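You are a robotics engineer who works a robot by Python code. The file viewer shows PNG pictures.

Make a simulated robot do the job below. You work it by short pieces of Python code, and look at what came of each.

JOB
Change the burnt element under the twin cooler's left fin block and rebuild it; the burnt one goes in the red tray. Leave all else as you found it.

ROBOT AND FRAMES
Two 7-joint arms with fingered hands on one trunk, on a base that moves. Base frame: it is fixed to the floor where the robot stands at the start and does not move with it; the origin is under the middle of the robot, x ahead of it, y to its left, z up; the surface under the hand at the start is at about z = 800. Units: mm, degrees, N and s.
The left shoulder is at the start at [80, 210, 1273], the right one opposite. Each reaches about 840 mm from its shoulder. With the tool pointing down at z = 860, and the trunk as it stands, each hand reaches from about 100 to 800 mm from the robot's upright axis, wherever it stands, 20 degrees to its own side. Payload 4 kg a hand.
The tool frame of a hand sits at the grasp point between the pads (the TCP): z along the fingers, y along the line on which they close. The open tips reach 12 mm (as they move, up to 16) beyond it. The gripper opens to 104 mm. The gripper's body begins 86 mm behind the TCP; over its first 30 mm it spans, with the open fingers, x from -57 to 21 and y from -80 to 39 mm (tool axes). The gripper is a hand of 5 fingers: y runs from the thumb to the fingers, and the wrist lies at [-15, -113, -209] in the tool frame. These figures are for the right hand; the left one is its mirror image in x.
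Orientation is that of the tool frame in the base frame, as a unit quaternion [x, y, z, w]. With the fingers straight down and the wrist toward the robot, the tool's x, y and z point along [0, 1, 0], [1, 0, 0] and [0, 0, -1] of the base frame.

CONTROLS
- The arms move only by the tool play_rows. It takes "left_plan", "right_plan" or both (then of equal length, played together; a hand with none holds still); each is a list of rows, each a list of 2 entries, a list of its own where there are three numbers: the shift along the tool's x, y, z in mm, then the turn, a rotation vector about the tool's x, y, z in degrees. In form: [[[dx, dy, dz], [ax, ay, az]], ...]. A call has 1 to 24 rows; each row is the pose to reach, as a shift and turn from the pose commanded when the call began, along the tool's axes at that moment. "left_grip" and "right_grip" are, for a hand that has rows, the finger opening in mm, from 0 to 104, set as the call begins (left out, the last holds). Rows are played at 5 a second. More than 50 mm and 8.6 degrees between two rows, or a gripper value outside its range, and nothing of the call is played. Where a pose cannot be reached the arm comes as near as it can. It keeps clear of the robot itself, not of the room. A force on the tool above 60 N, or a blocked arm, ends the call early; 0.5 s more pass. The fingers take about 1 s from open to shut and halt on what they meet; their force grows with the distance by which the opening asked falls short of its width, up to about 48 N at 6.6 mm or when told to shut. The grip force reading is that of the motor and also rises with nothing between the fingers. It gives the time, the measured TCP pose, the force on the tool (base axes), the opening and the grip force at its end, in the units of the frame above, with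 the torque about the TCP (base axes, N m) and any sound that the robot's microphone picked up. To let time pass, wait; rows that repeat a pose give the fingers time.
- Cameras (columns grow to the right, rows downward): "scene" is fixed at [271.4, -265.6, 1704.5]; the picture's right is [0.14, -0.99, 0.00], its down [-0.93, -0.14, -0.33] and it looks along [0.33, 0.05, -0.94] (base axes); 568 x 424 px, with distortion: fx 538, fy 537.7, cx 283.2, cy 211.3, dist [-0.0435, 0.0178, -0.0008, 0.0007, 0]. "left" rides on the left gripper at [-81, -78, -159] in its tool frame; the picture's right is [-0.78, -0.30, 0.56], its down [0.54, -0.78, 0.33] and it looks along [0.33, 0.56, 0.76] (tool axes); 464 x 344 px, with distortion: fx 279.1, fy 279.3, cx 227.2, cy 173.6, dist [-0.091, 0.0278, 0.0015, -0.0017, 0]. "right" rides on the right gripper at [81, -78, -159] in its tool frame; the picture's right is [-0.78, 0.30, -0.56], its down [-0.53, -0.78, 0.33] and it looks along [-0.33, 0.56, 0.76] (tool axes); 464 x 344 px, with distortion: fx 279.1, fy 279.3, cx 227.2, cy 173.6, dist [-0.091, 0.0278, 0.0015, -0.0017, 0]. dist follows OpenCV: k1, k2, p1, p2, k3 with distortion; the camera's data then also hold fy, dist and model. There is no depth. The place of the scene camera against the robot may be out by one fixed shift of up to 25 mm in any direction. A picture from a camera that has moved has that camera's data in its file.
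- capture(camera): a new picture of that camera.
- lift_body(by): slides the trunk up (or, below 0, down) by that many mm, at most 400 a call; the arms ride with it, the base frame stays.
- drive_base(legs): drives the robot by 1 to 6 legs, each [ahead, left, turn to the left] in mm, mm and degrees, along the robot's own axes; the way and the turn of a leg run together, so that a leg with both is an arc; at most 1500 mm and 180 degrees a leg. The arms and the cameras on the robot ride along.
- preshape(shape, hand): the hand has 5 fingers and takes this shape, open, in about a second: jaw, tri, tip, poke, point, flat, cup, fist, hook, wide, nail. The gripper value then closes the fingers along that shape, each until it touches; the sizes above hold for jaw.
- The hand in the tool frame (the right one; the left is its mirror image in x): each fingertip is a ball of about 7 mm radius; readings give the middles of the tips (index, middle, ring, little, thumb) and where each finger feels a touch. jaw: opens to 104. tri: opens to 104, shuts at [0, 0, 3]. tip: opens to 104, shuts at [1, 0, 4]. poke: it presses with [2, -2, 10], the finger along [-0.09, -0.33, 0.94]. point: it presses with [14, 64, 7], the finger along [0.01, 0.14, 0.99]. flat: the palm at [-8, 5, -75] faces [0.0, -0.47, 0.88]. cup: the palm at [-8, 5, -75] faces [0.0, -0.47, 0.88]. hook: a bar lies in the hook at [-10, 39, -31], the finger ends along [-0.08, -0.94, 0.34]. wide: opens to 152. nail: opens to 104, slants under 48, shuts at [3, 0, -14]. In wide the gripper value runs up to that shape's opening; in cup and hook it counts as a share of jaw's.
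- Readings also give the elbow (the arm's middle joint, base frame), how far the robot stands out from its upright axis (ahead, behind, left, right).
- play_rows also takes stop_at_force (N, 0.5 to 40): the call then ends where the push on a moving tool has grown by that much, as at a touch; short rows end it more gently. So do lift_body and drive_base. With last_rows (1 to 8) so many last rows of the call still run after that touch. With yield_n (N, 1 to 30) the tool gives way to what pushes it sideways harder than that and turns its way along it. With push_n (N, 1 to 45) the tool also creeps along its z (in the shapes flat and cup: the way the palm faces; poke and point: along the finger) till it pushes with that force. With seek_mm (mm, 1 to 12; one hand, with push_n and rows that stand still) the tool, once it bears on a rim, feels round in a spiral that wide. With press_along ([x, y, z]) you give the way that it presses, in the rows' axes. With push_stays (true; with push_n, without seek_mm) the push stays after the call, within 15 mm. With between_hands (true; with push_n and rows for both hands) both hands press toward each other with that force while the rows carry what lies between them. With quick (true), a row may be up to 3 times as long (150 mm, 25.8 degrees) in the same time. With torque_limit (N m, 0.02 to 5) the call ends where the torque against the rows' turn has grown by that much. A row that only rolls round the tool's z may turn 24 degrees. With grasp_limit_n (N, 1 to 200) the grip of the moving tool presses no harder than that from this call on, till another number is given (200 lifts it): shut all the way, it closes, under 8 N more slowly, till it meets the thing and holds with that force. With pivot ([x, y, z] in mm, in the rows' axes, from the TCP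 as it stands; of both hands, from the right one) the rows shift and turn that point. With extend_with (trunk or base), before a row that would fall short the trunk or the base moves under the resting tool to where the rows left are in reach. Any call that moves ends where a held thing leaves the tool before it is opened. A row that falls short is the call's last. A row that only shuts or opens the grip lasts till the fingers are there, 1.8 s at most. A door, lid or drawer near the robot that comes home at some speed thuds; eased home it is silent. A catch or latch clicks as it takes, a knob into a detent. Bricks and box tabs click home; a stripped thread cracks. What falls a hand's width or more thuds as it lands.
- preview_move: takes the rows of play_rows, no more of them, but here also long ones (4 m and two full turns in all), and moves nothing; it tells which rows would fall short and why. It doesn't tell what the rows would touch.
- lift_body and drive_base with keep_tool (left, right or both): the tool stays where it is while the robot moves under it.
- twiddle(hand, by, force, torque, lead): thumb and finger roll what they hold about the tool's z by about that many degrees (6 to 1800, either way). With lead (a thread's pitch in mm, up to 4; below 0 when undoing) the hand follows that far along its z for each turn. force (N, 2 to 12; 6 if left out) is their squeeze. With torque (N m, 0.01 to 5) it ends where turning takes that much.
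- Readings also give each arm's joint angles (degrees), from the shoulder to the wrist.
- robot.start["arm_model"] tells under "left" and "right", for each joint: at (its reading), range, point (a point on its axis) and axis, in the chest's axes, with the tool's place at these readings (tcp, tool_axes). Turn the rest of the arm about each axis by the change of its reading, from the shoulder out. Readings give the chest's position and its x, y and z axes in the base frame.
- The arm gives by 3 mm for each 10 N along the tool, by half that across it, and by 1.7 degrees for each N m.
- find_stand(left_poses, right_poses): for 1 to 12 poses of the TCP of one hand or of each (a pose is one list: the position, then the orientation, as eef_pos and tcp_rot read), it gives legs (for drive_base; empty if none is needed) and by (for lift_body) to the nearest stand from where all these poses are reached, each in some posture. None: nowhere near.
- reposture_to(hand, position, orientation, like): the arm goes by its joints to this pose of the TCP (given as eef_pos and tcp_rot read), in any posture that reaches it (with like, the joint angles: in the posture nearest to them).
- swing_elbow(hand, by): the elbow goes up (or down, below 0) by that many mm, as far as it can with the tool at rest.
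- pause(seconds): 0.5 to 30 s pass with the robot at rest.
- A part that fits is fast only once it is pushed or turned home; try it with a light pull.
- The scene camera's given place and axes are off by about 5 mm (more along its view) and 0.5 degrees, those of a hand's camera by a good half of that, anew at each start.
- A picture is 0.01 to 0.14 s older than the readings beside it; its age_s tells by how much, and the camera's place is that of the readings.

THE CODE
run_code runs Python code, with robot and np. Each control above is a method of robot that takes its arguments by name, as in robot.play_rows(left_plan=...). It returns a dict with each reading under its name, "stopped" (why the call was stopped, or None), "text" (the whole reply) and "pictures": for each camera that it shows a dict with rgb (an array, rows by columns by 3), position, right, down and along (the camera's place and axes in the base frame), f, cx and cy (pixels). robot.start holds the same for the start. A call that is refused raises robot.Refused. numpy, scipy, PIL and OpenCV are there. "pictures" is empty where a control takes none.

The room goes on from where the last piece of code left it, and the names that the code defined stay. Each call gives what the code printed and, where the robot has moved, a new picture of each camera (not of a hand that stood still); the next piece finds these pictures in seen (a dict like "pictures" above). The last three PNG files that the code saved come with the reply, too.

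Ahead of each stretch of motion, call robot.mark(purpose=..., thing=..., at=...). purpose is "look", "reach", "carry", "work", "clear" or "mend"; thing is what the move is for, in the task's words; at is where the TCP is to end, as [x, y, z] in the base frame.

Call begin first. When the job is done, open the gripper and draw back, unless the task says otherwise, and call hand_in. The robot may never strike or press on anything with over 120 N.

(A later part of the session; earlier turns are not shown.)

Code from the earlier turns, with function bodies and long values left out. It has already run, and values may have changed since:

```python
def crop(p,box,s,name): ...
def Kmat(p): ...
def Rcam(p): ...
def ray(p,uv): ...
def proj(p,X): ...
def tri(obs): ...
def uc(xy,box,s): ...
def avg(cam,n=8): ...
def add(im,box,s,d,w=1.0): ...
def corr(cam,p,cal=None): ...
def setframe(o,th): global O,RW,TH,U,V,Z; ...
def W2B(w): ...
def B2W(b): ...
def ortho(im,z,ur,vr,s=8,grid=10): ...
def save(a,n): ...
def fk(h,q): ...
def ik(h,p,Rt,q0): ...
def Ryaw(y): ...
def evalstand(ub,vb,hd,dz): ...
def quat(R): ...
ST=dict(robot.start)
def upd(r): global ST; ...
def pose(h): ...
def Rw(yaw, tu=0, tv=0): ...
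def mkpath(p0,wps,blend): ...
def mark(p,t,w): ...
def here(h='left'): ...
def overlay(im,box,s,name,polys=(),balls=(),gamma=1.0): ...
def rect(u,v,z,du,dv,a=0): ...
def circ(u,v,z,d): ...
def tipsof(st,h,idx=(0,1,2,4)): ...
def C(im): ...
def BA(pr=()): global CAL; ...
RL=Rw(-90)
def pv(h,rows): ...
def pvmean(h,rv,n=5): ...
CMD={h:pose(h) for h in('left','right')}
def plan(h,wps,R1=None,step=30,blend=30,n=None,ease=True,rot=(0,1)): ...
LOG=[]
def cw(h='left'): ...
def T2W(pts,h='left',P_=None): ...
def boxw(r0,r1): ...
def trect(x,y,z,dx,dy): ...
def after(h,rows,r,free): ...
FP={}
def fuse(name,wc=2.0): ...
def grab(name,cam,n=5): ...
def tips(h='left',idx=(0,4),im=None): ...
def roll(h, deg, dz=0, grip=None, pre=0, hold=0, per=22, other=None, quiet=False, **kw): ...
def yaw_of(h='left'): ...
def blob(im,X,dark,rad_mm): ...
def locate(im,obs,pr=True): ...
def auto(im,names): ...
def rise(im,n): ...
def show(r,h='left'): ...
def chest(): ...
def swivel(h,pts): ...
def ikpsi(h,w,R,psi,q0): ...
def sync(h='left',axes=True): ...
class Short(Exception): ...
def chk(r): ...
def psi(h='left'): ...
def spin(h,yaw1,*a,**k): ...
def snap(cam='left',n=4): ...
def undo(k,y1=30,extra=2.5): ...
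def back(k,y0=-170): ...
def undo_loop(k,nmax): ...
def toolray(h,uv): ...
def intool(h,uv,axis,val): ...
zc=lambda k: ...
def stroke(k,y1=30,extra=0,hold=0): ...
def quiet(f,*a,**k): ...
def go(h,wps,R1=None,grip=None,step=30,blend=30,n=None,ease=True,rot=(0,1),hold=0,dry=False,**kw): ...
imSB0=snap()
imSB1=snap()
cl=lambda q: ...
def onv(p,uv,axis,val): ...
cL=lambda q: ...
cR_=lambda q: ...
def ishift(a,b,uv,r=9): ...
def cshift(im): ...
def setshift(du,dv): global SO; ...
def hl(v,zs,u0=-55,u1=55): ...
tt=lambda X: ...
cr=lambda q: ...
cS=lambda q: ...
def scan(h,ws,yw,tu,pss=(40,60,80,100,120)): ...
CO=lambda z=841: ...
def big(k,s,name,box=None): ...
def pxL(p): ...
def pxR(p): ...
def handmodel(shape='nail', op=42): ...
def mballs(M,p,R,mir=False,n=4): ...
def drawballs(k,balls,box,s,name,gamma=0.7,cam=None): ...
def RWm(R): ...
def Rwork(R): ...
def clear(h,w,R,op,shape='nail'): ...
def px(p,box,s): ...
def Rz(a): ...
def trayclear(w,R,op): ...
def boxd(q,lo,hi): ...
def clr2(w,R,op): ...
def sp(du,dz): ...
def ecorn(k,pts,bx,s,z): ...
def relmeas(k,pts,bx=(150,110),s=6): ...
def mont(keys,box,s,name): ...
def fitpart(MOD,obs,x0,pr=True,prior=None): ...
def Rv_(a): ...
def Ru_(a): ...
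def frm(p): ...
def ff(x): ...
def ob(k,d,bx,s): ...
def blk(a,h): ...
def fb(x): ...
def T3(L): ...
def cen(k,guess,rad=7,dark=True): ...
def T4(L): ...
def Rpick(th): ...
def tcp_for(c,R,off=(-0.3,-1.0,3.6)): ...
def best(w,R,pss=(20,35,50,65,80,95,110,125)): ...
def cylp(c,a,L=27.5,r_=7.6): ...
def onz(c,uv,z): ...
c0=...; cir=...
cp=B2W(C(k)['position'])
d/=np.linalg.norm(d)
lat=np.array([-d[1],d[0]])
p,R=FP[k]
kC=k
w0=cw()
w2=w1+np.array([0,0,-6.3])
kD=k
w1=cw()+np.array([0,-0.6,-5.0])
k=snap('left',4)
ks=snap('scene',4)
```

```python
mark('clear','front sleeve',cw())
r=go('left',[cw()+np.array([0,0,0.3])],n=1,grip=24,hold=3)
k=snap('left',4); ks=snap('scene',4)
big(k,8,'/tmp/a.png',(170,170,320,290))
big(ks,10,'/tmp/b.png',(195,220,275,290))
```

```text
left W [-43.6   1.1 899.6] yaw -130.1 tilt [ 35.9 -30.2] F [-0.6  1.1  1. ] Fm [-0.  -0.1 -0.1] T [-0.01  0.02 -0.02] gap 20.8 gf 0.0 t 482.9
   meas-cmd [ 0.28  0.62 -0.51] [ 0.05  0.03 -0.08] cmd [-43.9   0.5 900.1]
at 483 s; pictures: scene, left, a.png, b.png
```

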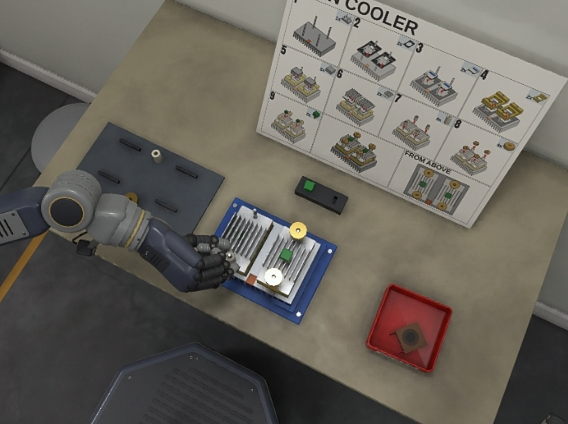

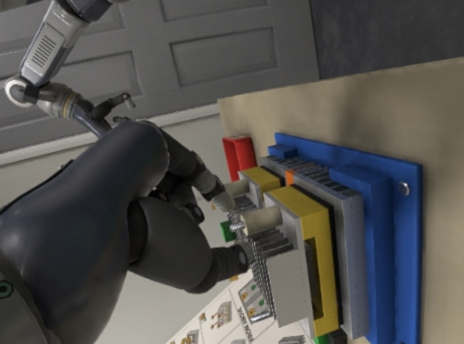

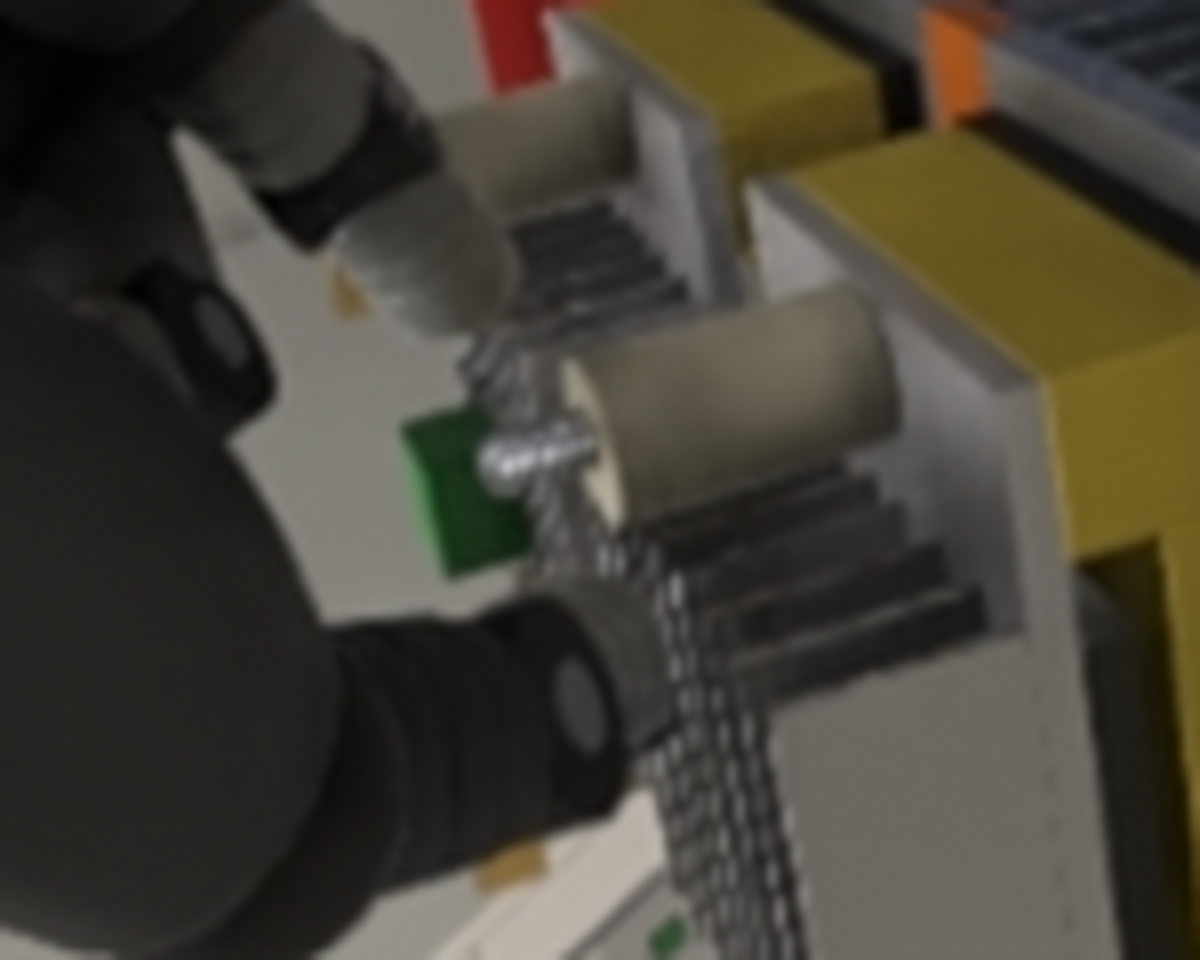

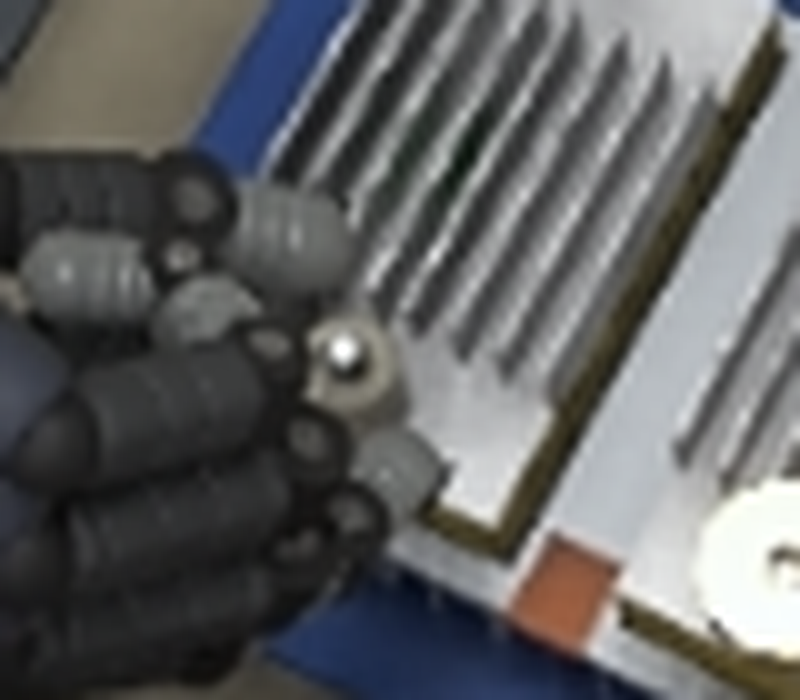

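```python
kE=k
overlay(k,(200,190,300,260),10,'/tmp/c.png',polys=cylp((-40.95,-0.15,863.3+13),(0,0,1),26,7.4))
print('back sleeve from scene',[B2W(onz(C(ks),cen(ks,proj(C(ks),W2B(np.array([74.8,221,829])))[0],1.8),z)).round(1) for z in(828,830.5)])
w=np.array([74.8,221,856.])
mark('reach','back sleeve',(74.8,221,828))
c_=cw()
r=go('left',[c_+np.array([-3,3,32]),(20,130,930),(70,212,895),w],R1=RL,grip=27,n=18,rot=(0.12,0.88),blend=25,hold=1)
k=snap('left',5); ks=snap('scene',5);psi('left')
overlay(k,(170,170,300,300),7,'/tmp/a.png',polys=cylp((74.8,221,816),(0,0,1),26,7.4),balls=tips('left',(0,4),k))
```

```text
back sleeve from scene [array([ 75.9, 221.5, 828. ]), array([ 75.1, 220.4, 830.5])]
left W [ 74.8 222.2 856.6] yaw -90.0 tilt [-0.1  0.1] F [-0.2  0.2  0.3]  T [ 0.02 -0.02  0.01] gap 23.2 gf 0.1 t 486.9
   meas-cmd [0.01 1.19 0.6 ] [0.09 0.13 0.01] cmd [ 74.8 221.  856. ]
   psi 76 [54.2, 68.9, -89.2, 72.8, 105.8, -74.4, -77.9] elbow [-186.  451. 1088.] chest z 1195.8
at 487 s; pictures: scene, left, c.png, a.png
```

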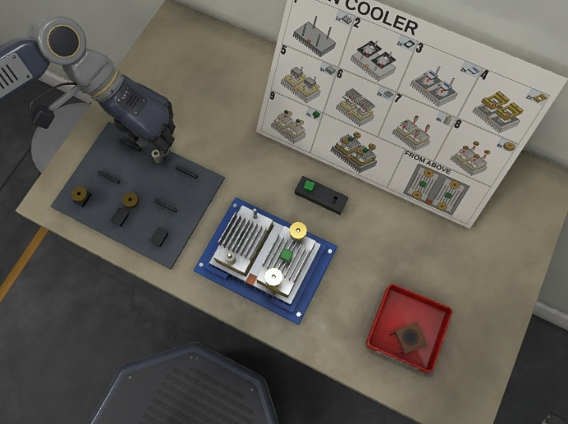

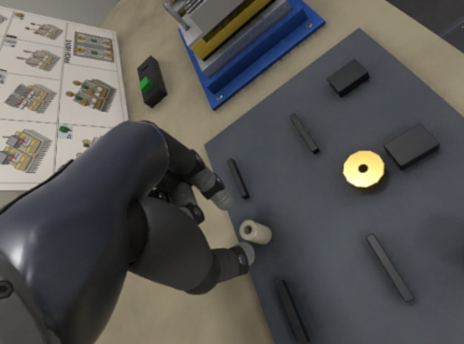

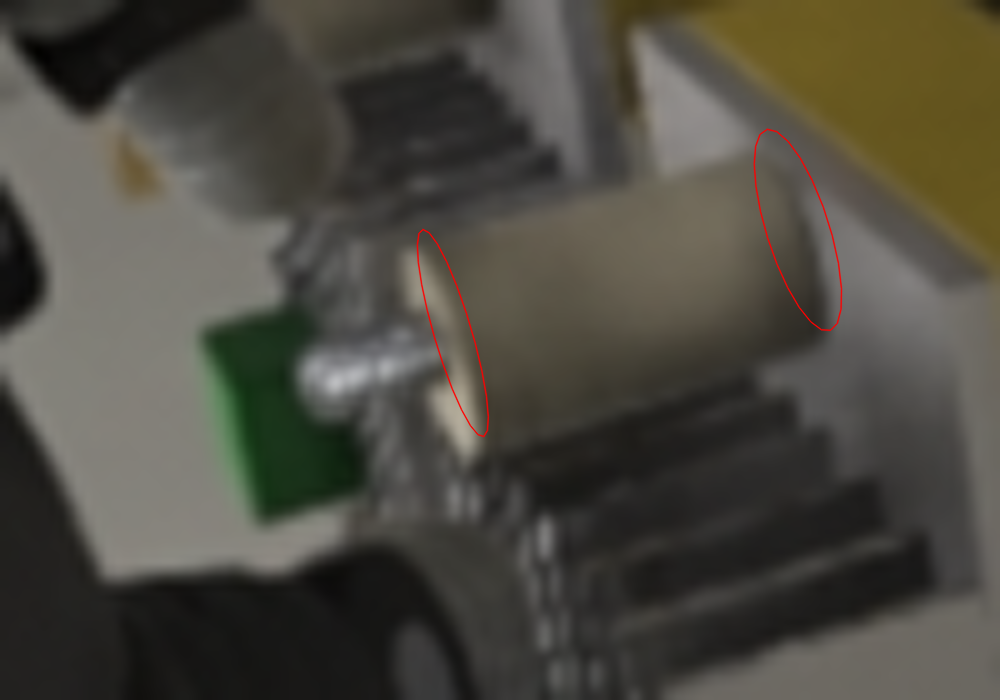

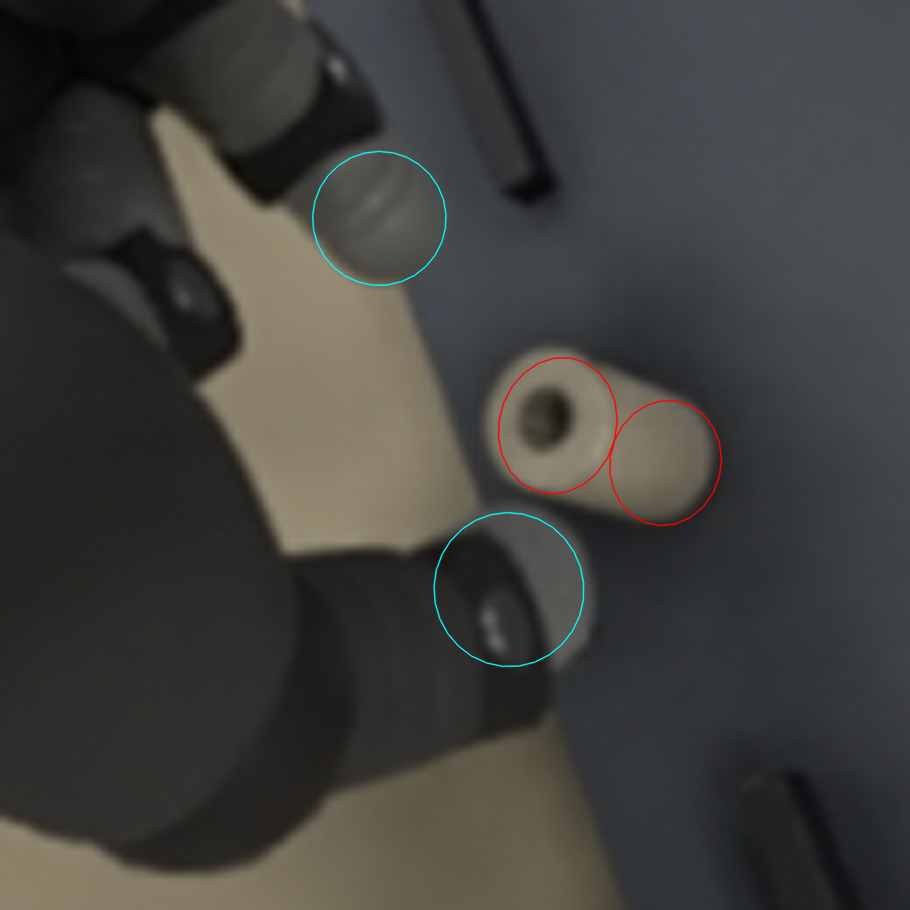

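```python
uv=cen(k,px((545,419),(170,170),7),5);print(uv,px((545,419),(170,170),7))
p,R=FP[k]
for z in(828,829,830):
    X=onz(C(k),px((545,419),(170,170),7),z); print(B2W(X).round(2),'rel TCP',(B2W(X)-B2W(p)).round(2))
print(T3([(k,(545,419),(170,170),7),(ks,cen(ks,proj(C(ks),W2B(np.array([75.5,221,829])))[0],1.8)+0,(0,0),1)]))
print(B2W(p),cw(),ST['left_fingertips'])
big(ks,16,'/tmp/b.png',(130,125,185,180))
```

```text
[248.66752903 229.01460274] [247.35714286 229.35714286]
[ 76.28 219.27 828.  ] rel TCP [  1.54  -2.52 -28.04]
[ 75.84 219.71 829.  ] rel TCP [  1.1   -2.09 -27.04]
[ 75.4  220.14 830.  ] rel TCP [  0.66  -1.66 -26.04]
(array([ 74.5, 221.3, 832.7]), [[-0.3, 0.2], [-0.0, 0.1]])
[ 74.74432986 221.79640221 856.04195434] [ 74.8 221.  856. ] [[0.5, 21.0, 4.0], [9.5, -3.4, -47.1], [23.6, -5.8, -54.1], [36.6, -8.5, -62.1], [0.4, -20.9, 3.7]]
at 487 s; pictures: b.png
```

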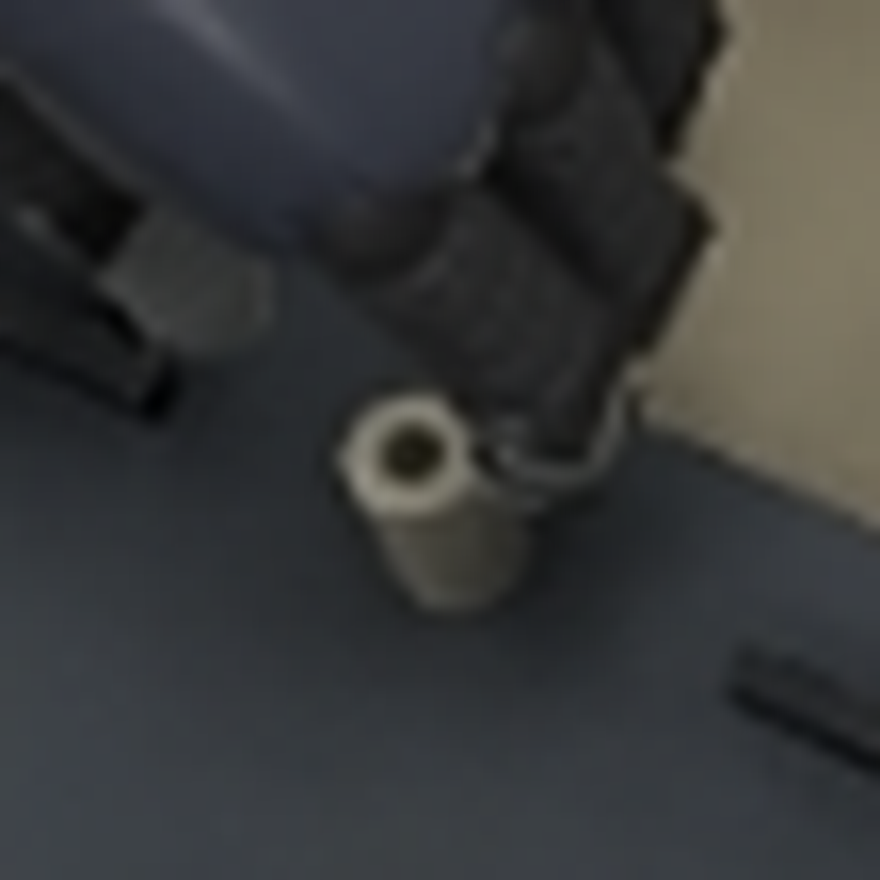

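```python
kF=k
w=np.array([75.7,219.5,827.5]);mark('reach','back sleeve',w)
r=go('left',[w+[0,0,14],w],n=5,blend=5,hold=1)
k=snap('left',5); ks=snap('scene',5)
overlay(k,(185,185,285,285),9,'/tmp/a.png',polys=cylp((75.6,220.6,816),(0,0,1),26,7.4),balls=tips('left',(0,4),k))
big(ks,16,'/tmp/b.png',(130,125,185,180))
```

```text
left W [ 75.8 219.6 829.4] yaw -90.0 tilt [-0.1  0.1] F [-0.6 -0.4 -0.1]  T [-0.03  0.01  0.06] gap 23.2 gf 0.1 t 488.5
   meas-cmd [0.1  0.06 1.9 ] [0.09 0.13 0.01] cmd [ 75.7 219.5 827.5]
at 489 s; pictures: scene, left, a.png, b.png
```

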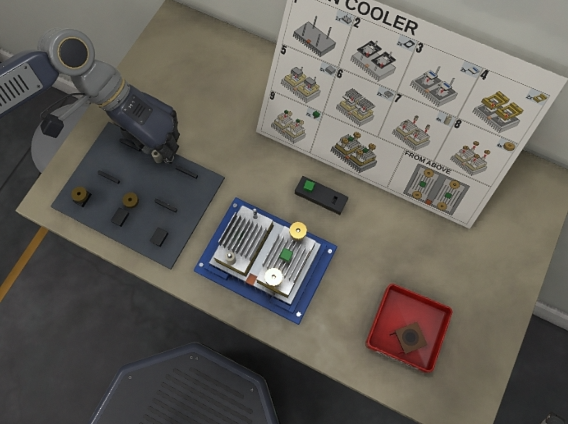

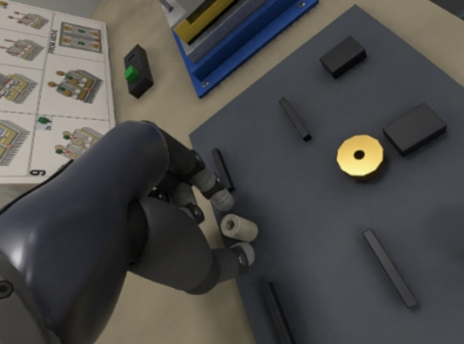

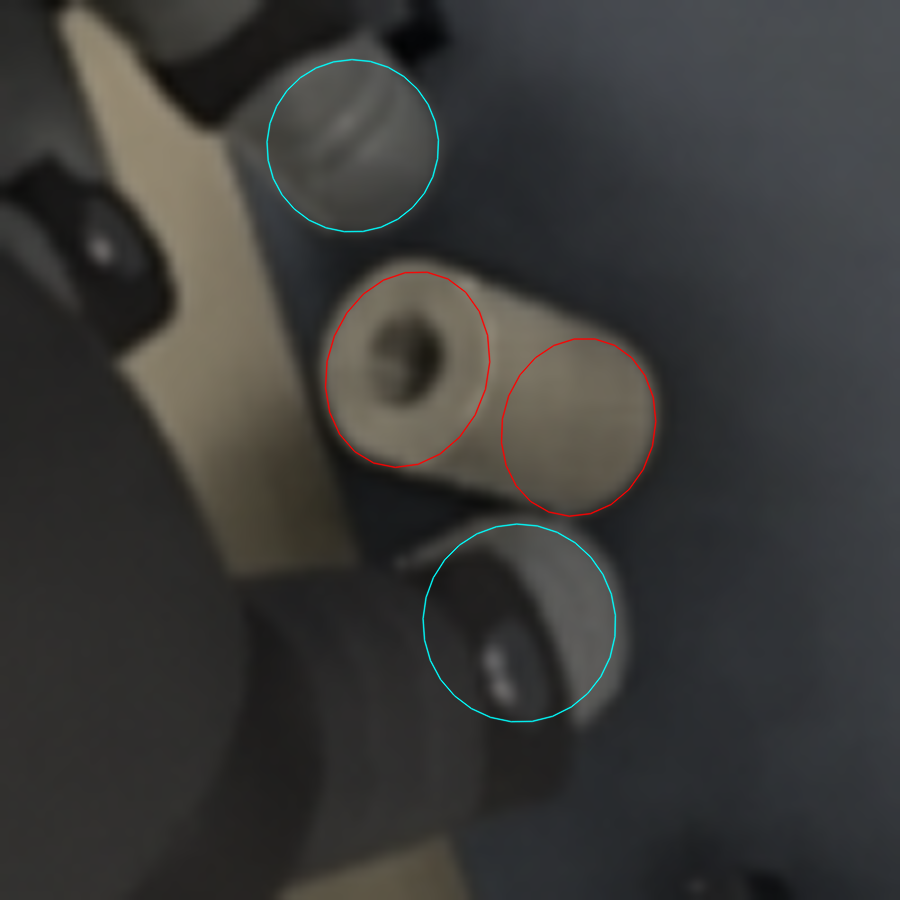

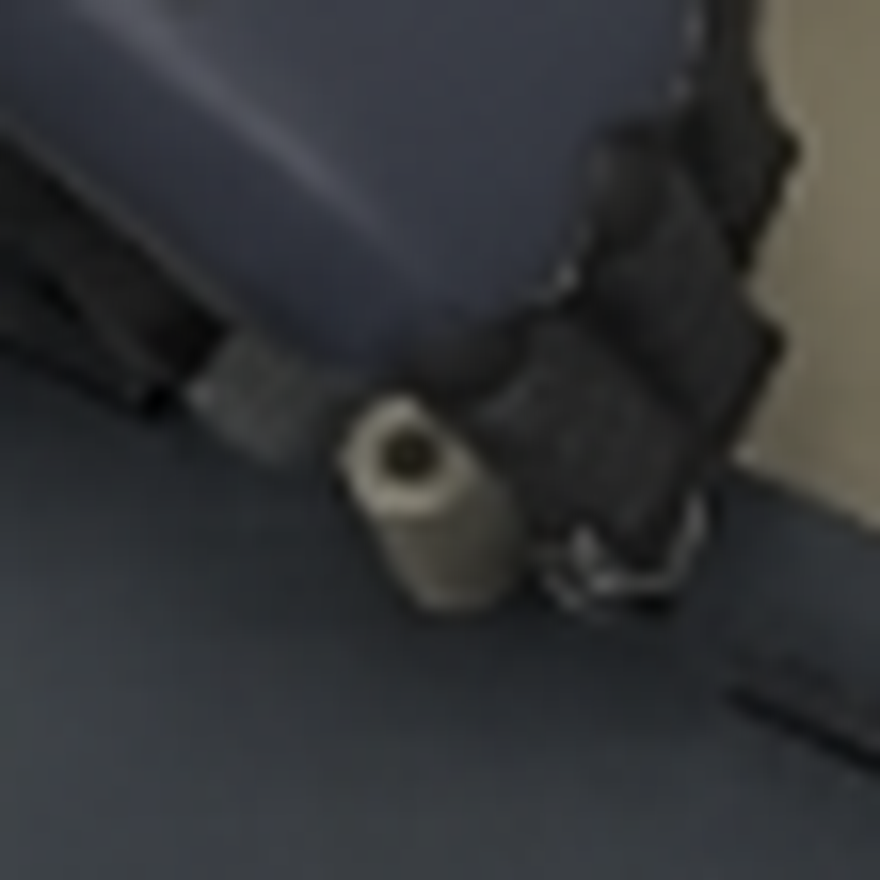

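```python
p,R=FP[k];print(B2W(p),ST['left_fingertips'])
for z in(-3,-2,-1.5,-1,0): print(z,intool('left',px((405,359),(185,185),9),2,z).round(2), intool('left',px((582,421),(185,185),9),2,z+26).round(2))
print(T3([(kF,(545,419),(170,170),7),(k,(405,359),(185,185),9),(ks,cen(ks,proj(C(ks),W2B(np.array([75.5,221,829])))[0],1.8)+0,(0,0),1)]))
```

```text
[ 75.62446854 219.56474581 828.02064312] [[0.5, 21.0, 4.0], [9.5, -3.4, -47.1], [23.6, -5.8, -54.1], [36.6, -8.5, -62.1], [0.4, -20.9, 3.7]]
-3 [-1.25 -1.33 -3.  ] [-1.46 -1.68 23.  ]
-2 [-0.74 -0.83 -2.  ] [-1.02 -1.25 24.  ]
-1.5 [-0.48 -0.59 -1.5 ] [-0.8  -1.04 24.5 ]
-1 [-0.22 -0.34 -1.  ] [-0.58 -0.83 25.  ]
0 [0.29 0.16 0.  ] [-0.14 -0.41 26.  ]
(array([ 74. , 221.4, 832.4]), [[0.4, 0.1], [-0.5, 0.0], [0.0, 0.0]])
at 489 s; pictures: none, as the robot has not moved
```

```python
kG=k
r=go('left',[cw()+[-0.2,0,0]],n=1,grip=4,hold=7,grasp_limit_n=1.5)
k=snap('left',5); ks=snap('scene',5)
print(ST['left_fingertips'])
mont([kG,k],(185,185,285,285),7,'/tmp/a.png')
```

```text
left W [ 75.8 219.6 829.5] yaw -90.0 tilt [-0.1  0.1] F [-0.7 -0.9  0.2] Fm [ 0.3 -0.1 -0.2] T [-0.01 -0.01  0.04] gap 13.4 gf 1.1 t 490.7
   | left_touch: [[-3.2, 8.3, 3.8], -, -, -, [-1.8, -7.8, 3.1]]
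   meas-cmd [0.3  0.06 2.  ] [0.09 0.13 0.01] cmd [ 75.5 219.5 827.5]
[[0.1, 13.5, 4.2], [8.3, -2.5, -49.8], [25.8, -6.5, -57.9], [37.3, -8.2, -63.6], [0.2, -14.4, 3.0]]
at 491 s; pictures: scene, left, a.png
```

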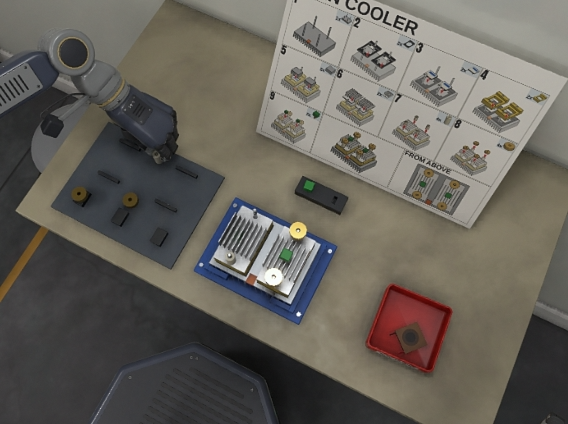

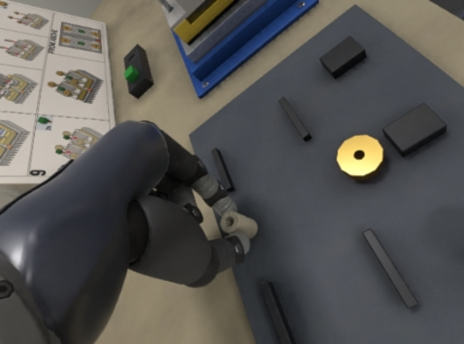

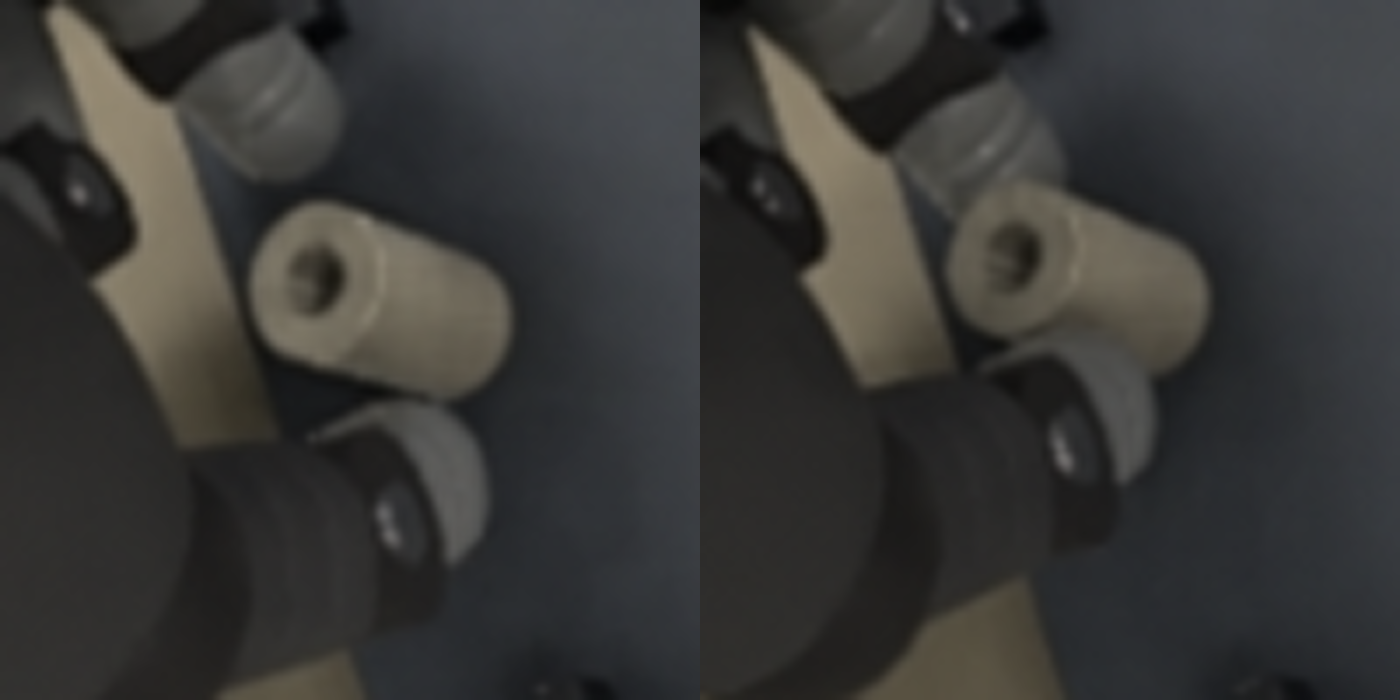

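```python
kH=k
uvH=px((312,257),(185,185),7)
for y in(-1,0,0.25,1,2): print(y,intool('left',uvH,1,y).round(2))
print([ (l[l.find('left_touch'):].split('\n')[0], l[l.find('left_finger_gap'):].split('\n')[0], l[l.find('time_s'):].split('\n')[0]) for l in LOG if 'left_touch' in l][-14:])
print(imSB0 if isinstance(imSB0,str) else 'dict', imSB1 if isinstance(imSB1,str) else 'dict')
mont([imSB0,imSB1,kH],(185,185,285,285),5,'/tmp/a.png')
```

```text
-1 [-3.6  -1.   -6.65]
0 [-2.59  0.   -4.68]
0.25 [-2.34  0.25 -4.19]
1 [-1.59  1.   -2.72]
2 [-0.58  2.   -0.76]
[('left_touch: [[-8.8, 46.0, 1.6], [8.6, 47.5, 4.0], -, -, [-0.1, -51.0, -1.8]]', 'left_finger_gap: 90.2', 'time_s: 410.6'), ('left_touch: [[-9.3, 47.1, 1.5], [9.7, 46.5, 3.5], -, -, [0.0, -50.5, -0.8]]', 'left_finger_gap: 90.6', 'time_s: 414.6'), ('left_touch: [[-8.9, 46.8, 0.2], [9.0, 48.0, 3.9], -, -, [0.0, -50.9, -1.5]]', 'left_finger_gap: 90.8', 'time_s: 415.5'), ('left_touch: [[-0.8, 19.0, 3.4], -, -, -, [0.0, -21.2, 2.9]]', 'left_finger_gap: 34.1', 'time_s: 430.6'), ('left_touch: [[0.4, 18.6, 3.8], -, -, -, [-0.2, -20.5, 2.3]]', 'left_finger_gap: 34.0', 'time_s: 432.7'), ('left_touch: [[-8.6, 27.1, 3.1], [8.8, 26.8, 4.0], -, -, [-0.6, -29.2, 3.0]]', 'left_finger_gap: 49.6', 'time_s: 447.4'), ('left_touch: [[-9.1, 27.9, 4.5], [9.5, 28.3, 3.1], -, -, [-0.7, -27.9, 2.9]]', 'left_finger_gap: 49.5', 'time_s: 449.6'), ('left_touch: [[-9.5, 28.6, 4.2], [8.4, 26.4, 3.4], -, -, [-0.5, -27.9, 2.9]]', 'left_finger_gap: 49.6', 'time_s: 451.4'), ('left_touch: [[-0.4, 6.5, 3.5], -, -, -, [-0.3, -7.8, 3.2]]', 'left_finger_gap: 10.2', 'time_s: 471.6'), ('left_touch: [[-0.9, 5.3, 3.1], -, -, -, [-0.1, -8.6, 2.7]]', 'left_finger_gap: 11.7', 'time_s: 473.5'), ('left_touch: [[-1.3, 5.8, 4.4], -, -, -, [0.3, -7.9, 3.4]]', 'left_finger_gap: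 11.8', 'time_s: 478.0'), ('left_touch: [[-0.8, 5.8, 4.6], -, -, -, [0.2, -7.0, 2.8]]', 'left_finger_gap: 11.8', 'time_s: 479.7'), ('left_touch: [[-1.3, 5.8, 3.3], -, -, -, [0.3, -8.5, 3.1]]', 'left_finger_gap: 11.8', 'time_s: 481.1'), ('left_touch: [[-3.2, 8.3, 3.8], -, -, -, [-1.8, -7.8, 3.1]]', 'left_finger_gap: 13.4', 'time_s: 490.7')]
L_24 L_25
at 491 s; pictures: a.png
```

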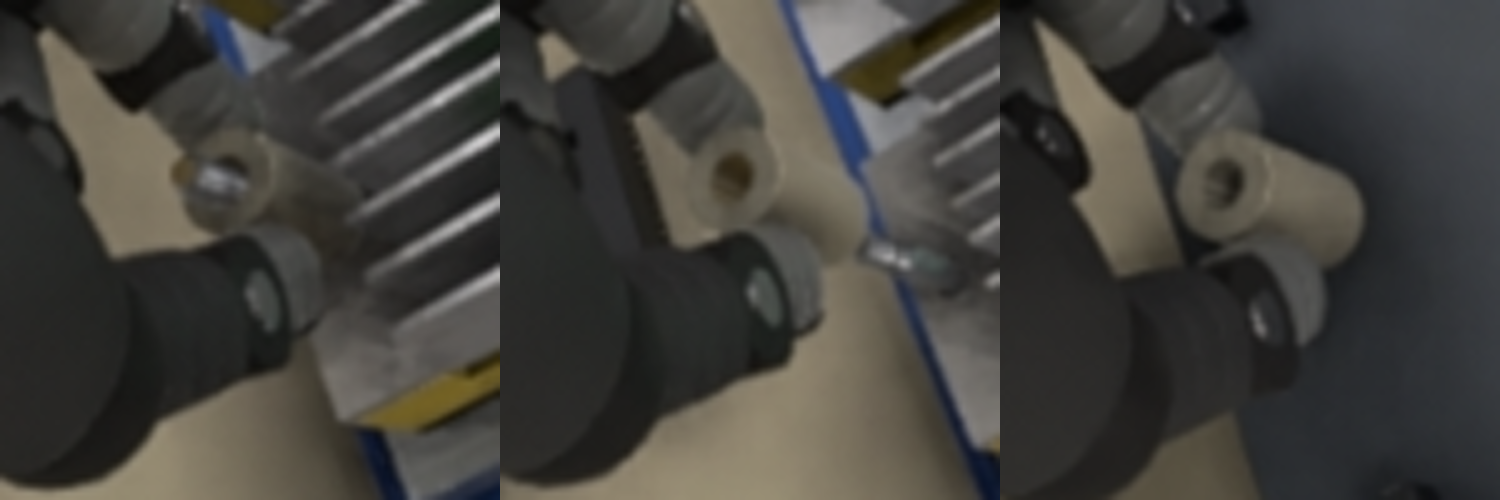

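```python
w=cw()+np.array([-3.0,0,0.8]);mark('reach','back sleeve',w)
rows=plan('left',[w],None,n=2)
rows=[[[0,0,0],[0,0,0]]]+rows
r=upd(robot.play_rows(left_plan=rows,left_grip=22));after('left',rows,r,True)
kI=snap('left',2)
r=go('left',[cw()],n=1,grip=4,hold=6,grasp_limit_n=1.5)
k=snap('left',5); ks=snap('scene',5)
print(ST['left_fingertips'])
mont([kH,kI,k],(185,185,285,285),5,'/tmp/a.png')
```

```text
meas-cmd [ 1.12  0.59 -0.7 ] [0.09 0.13 0.01] cmd [ 72.5 219.5 828.3]
left W [ 73.6 220.  827.7] yaw -90.0 tilt [-0.1  0.1] F [-0.6  0.3  0.4] Fm [ 0.  -0.1 -0. ] T [0.01 0.01 0.01] gap 13.8 gf 1.4 t 494.3
   | left_touch: [[0.5, 7.4, 4.4], -, -, -, [2.1, -6.1, 3.0]]
   meas-cmd [ 1.06  0.47 -0.6 ] [0.09 0.13 0.01] cmd [ 72.5 219.5 828.3]
[[0.2, 13.2, 4.1], [7.5, -4.0, -49.8], [25.0, -7.0, -57.0], [37.0, -7.6, -63.9], [-0.7, -13.6, 3.2]]
at 494 s; pictures: scene, a.png
```

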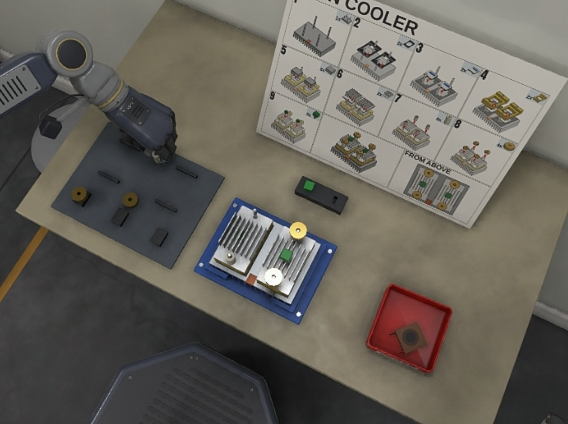

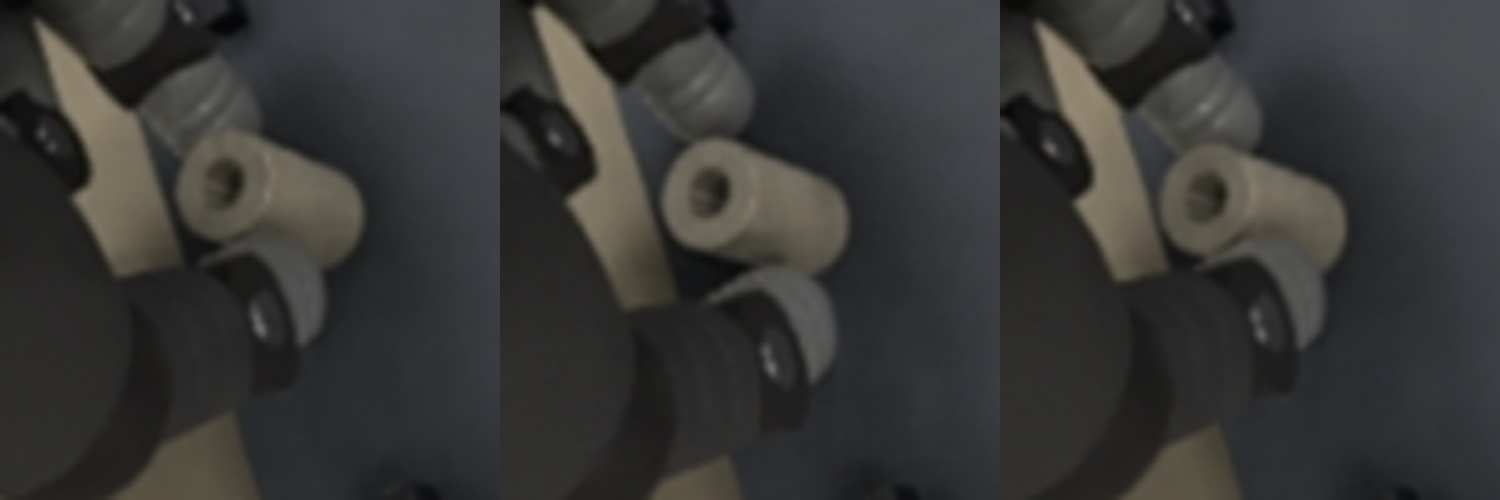

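```python
kJ=k
for nm,key,g in(('H',kH,(222,186)),('I',kI,(209,192)),('J',kJ,(208,196)),('L25',imSB1,(232,178))):
    uv=px(g,(185,185),5)
    print(nm,uv.round(1),[intool('left',uv,1,y).round(1).tolist() for y in(-0.5,0.5)], intool('left',uv,2,-3.4).round(1))
print([ (l[l.find('left_touch'):].split('\n')[0], l[l.find('left_finger_gap'):].split('\n')[0], l[l.find('time_s'):].split('\n')[0]) for l in LOG if 'left_touch' in l and float(l[l.find('left_finger_gap'):].split('\n')[0].split(':')[1])<16])
```

```text
H [228.9 221.7] [[-2.6, -0.5, -5.2], [-1.6, 0.5, -3.2]] [-1.7  0.4 -3.4]
I [226.3 222.9] [[-0.7, -0.5, -5.7], [0.3, 0.5, -3.7]] [ 0.5  0.7 -3.4]
J [226.1 223.7] [[0.0, -0.5, -4.8], [1.1, 0.5, -2.9]] [ 0.8  0.2 -3.4]
L25 [230.9 220.1] [[-4.6, -0.5, -5.7], [-3.7, 0.5, -3.7]] [-3.5  0.6 -3.4]
[('left_touch: [[-1.0, 7.7, 3.6], -, -, -, [-0.6, -8.2, 1.9]]', 'left_finger_gap: 7.1', 'time_s: 11.8'), ('left_touch: [[-1.0, 8.0, 3.6], -, -, -, [-0.1, -8.5, 3.0]]', 'left_finger_gap: 6.5', 'time_s: 13.2'), ('left_touch: [[-0.9, 7.0, 4.3], -, -, -, [0.4, -9.2, 2.3]]', 'left_finger_gap: 5.8', 'time_s: 14.3'), ('left_touch: [[-1.4, 8.0, 4.1], -, -, -, [-0.1, -8.2, 2.5]]', 'left_finger_gap: 5.8', 'time_s: 17.2'), ('left_touch: [[-1.5, 6.9, 4.3], -, -, -, [0.0, -8.7, 3.6]]', 'left_finger_gap: 5.8', 'time_s: 19.5'), ('left_touch: [[1.1, 6.2, 3.9], -, -, -, [-1.1, -7.8, 2.7]]', 'left_finger_gap: 10.4', 'time_s: 218.8'), ('left_touch: [[0.7, 5.9, 3.7], -, -, -, [-1.2, -8.2, 2.5]]', 'left_finger_gap: 10.7', 'time_s: 220.3'), ('left_touch: [[1.3, 6.6, 3.8], -, -, -, [0.4, -7.8, 2.8]]', 'left_finger_gap: 9.9', 'time_s: 224.3'), ('left_touch: [[0.8, 6.0, 3.6], -, -, -, [0.8, -7.5, 3.0]]', 'left_finger_gap: 8.8', 'time_s: 226.5'), ('left_touch: [[-2.6, 8.7, 3.5], -, -, -, [-1.9, -5.9, 3.4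]]', 'left_finger_gap: 8.0', 'time_s: 235.4'), ('left_touch: [[-3.1, 9.5, 3.8], -, -, -, [-1.6, -6.5, 3.5]]', 'left_finger_gap: 6.9', 'time_s: 237.1'), ('left_touch: [[-2.4, 9.3, 3.9], -, -, -, [-2.4, -5.8, 4.1]]', 'left_finger_gap: 6.9', 'time_s: 240.8'), ('left_touch: [[-2.7, 8.4, 3.9], -, -, -, [-3.3, -6.1, 3.9]]', 'left_finger_gap: 6.9', 'time_s: 242.7'), ('left_touch: [[-0.4, 6.5, 3.5], -, -, -, [-0.3, -7.8, 3.2]]', 'left_finger_gap: 10.2', 'time_s: 471.6'), ('left_touch: [[-0.9, 5.3, 3.1], -, -, -, [-0.1, -8.6, 2.7]]', 'left_finger_gap: 11.7', 'time_s: 473.5'), ('left_touch: [[-1.3, 5.8, 4.4], -, -, -, [0.3, -7.9, 3.4]]', 'left_finger_gap: 11.8', 'time_s: 478.0'), ('left_touch: [[-0.8, 5.8, 4.6], -, -, -, [0.2, -7.0, 2.8]]', 'left_finger_gap: 11.8', 'time_s: 479.7'), ('left_touch: [[-1.3, 5.8, 3.3], -, -, -, [0.3, -8.5, 3.1]]', 'left_finger_gap: 11.8', 'time_s: 481.1'), ('left_touch: [[-3.2, 8.3, 3.8], -, -, -, [-1.8, -7.8, 3.1]]', 'left_finger_gap: 13.4', 'time_s: 490.7'), ('left_touch: [[0.5, 7.4, 4.4], -, -, -, [2.1, -6.1, 3.0]]', 'left_finger_gap: 13.8', 'time_s: 494.3')]
at 494 s; pictures: none, as the robot has not moved
```

```python
w=np.array([40.15,0.2,930.5]);mark('carry','back sleeve',w)
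c_=cw()
r=go('left',[c_+[0,0,40],(58,140,930),(42,20,938),w],n=15,blend=35,hold=1)
k=snap('left',6); ks=snap('scene',6)
mont([kJ,k],(185,185,295,295),6,'/tmp/a.png')
big(ks,12,'/tmp/b.png',(220,175,290,245))
print(ST['left_fingertips'])
print(auto(k,['scrFL','scrBL','scrFR','scrBR','nutFR','nutBR','orange']))
```

```text
left W [ 40.9   1.1 930. ] yaw -90.0 tilt [-0.1  0.1] F [-0.4 -0.   0.1]  T [-0.01 -0.    0.  ] gap 13.8 gf 1.7 t 497.7
   | left_touch: [[-0.4, 7.4, 4.0], -, -, -, [1.8, -6.8, 3.3]]
   meas-cmd [ 0.77  0.94 -0.5 ] [0.09 0.13 0.01] cmd [ 40.2   0.2 930.5]
[[0.2, 13.2, 4.1], [7.5, -4.0, -49.8], [25.0, -7.0, -57.0], [37.0, -7.6, -63.9], [-0.7, -13.6, 3.2]]
4 features
L_160 located TCP [ 40.73   0.42 930.52] shift [0.23 0.16 0.42] res [ 0.   0.2 -0.1  0.1 -0.1 -0.2  0.2 -0. ]
[ 40.72916219   0.42310713 930.51579971]
at 498 s; pictures: scene, left, a.png, b.png
```

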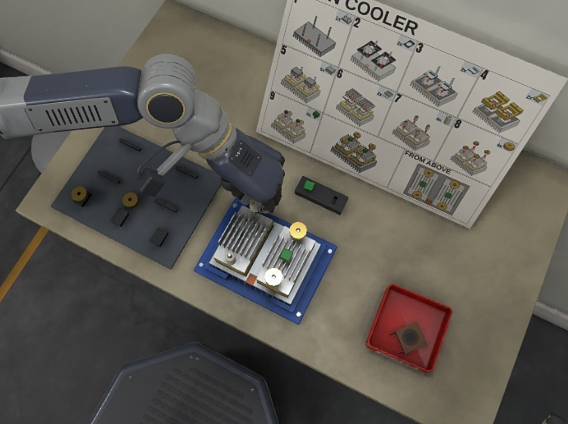

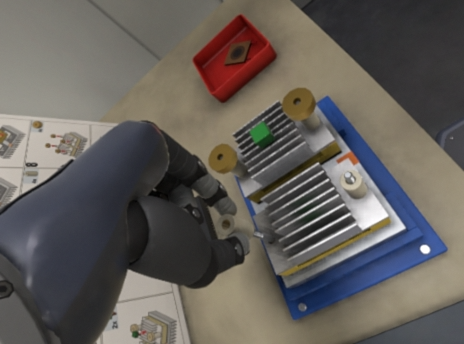

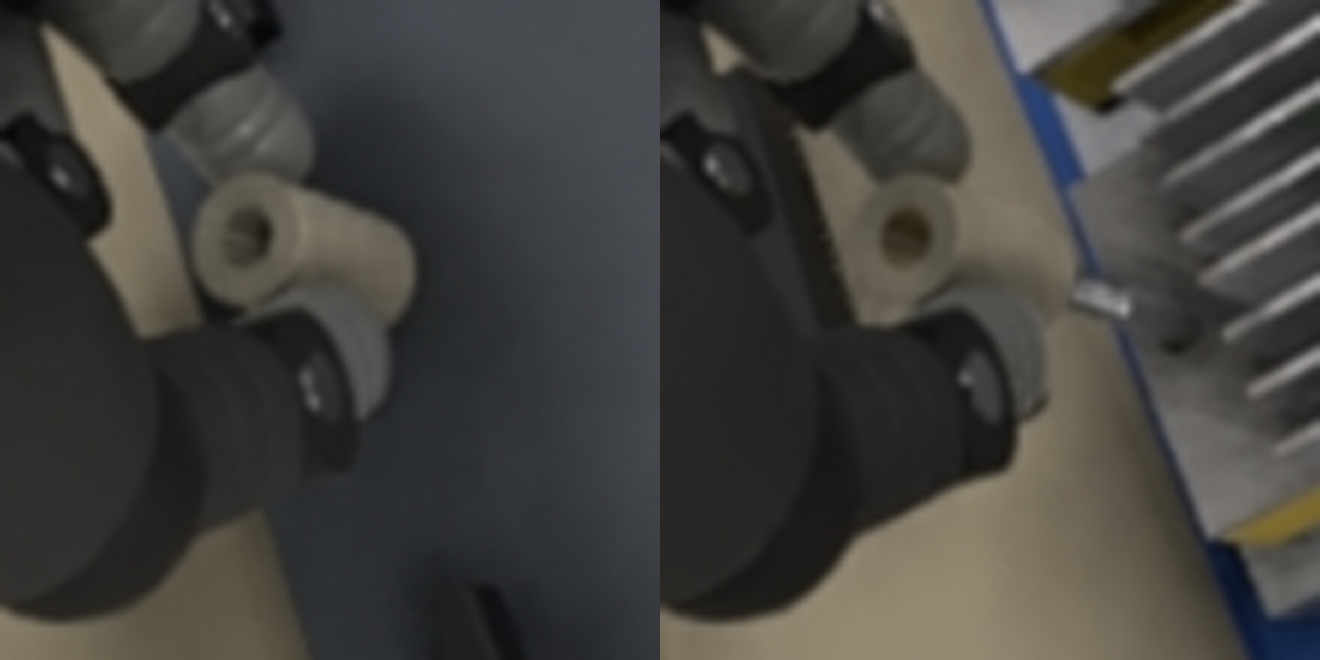

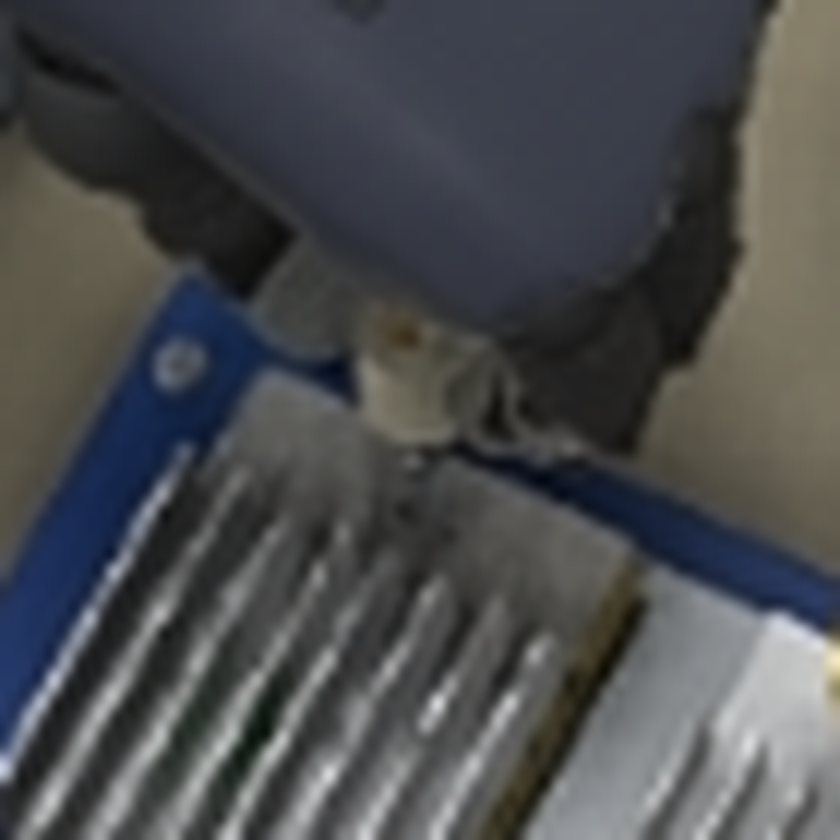

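```python
kK=k;ksK=ks
print(intool('left',px((366,276),(185,185),6),2,22.6).round(2),intool('left',px((247,236),(185,185),6),2,-3.4).round(2))
S=(41.05,-0.1)
pl=cylp((*S,882),(0,0,1),38,2.5)+cylp((*S,920.9),(0,0,1),26,7.5)
o1=overlay(k,(205,200,285,260),11,None,polys=pl,gamma=0.8)
p_,R_=FP[kJ]
cJ=B2W(p_)+np.array([0.5,-0.5,-9.6])
o2=overlay(kJ,(205,200,285,260),11,None,polys=cylp(cJ,(0,0,1),26,7.5),gamma=0.8)
save(np.vstack([o1,o2]),'/tmp/a.png')
overlay(ks,(238,192,272,226),24,'/tmp/b.png',polys=pl,gamma=0.7)
print(B2W(FP[k][0]))
```

```text
[ 0.93  0.16 22.6 ] [ 1.15  0.31 -3.4 ]
[ 40.5037522    0.2670114  930.09507552]
at 498 s; pictures: a.png, b.png
```

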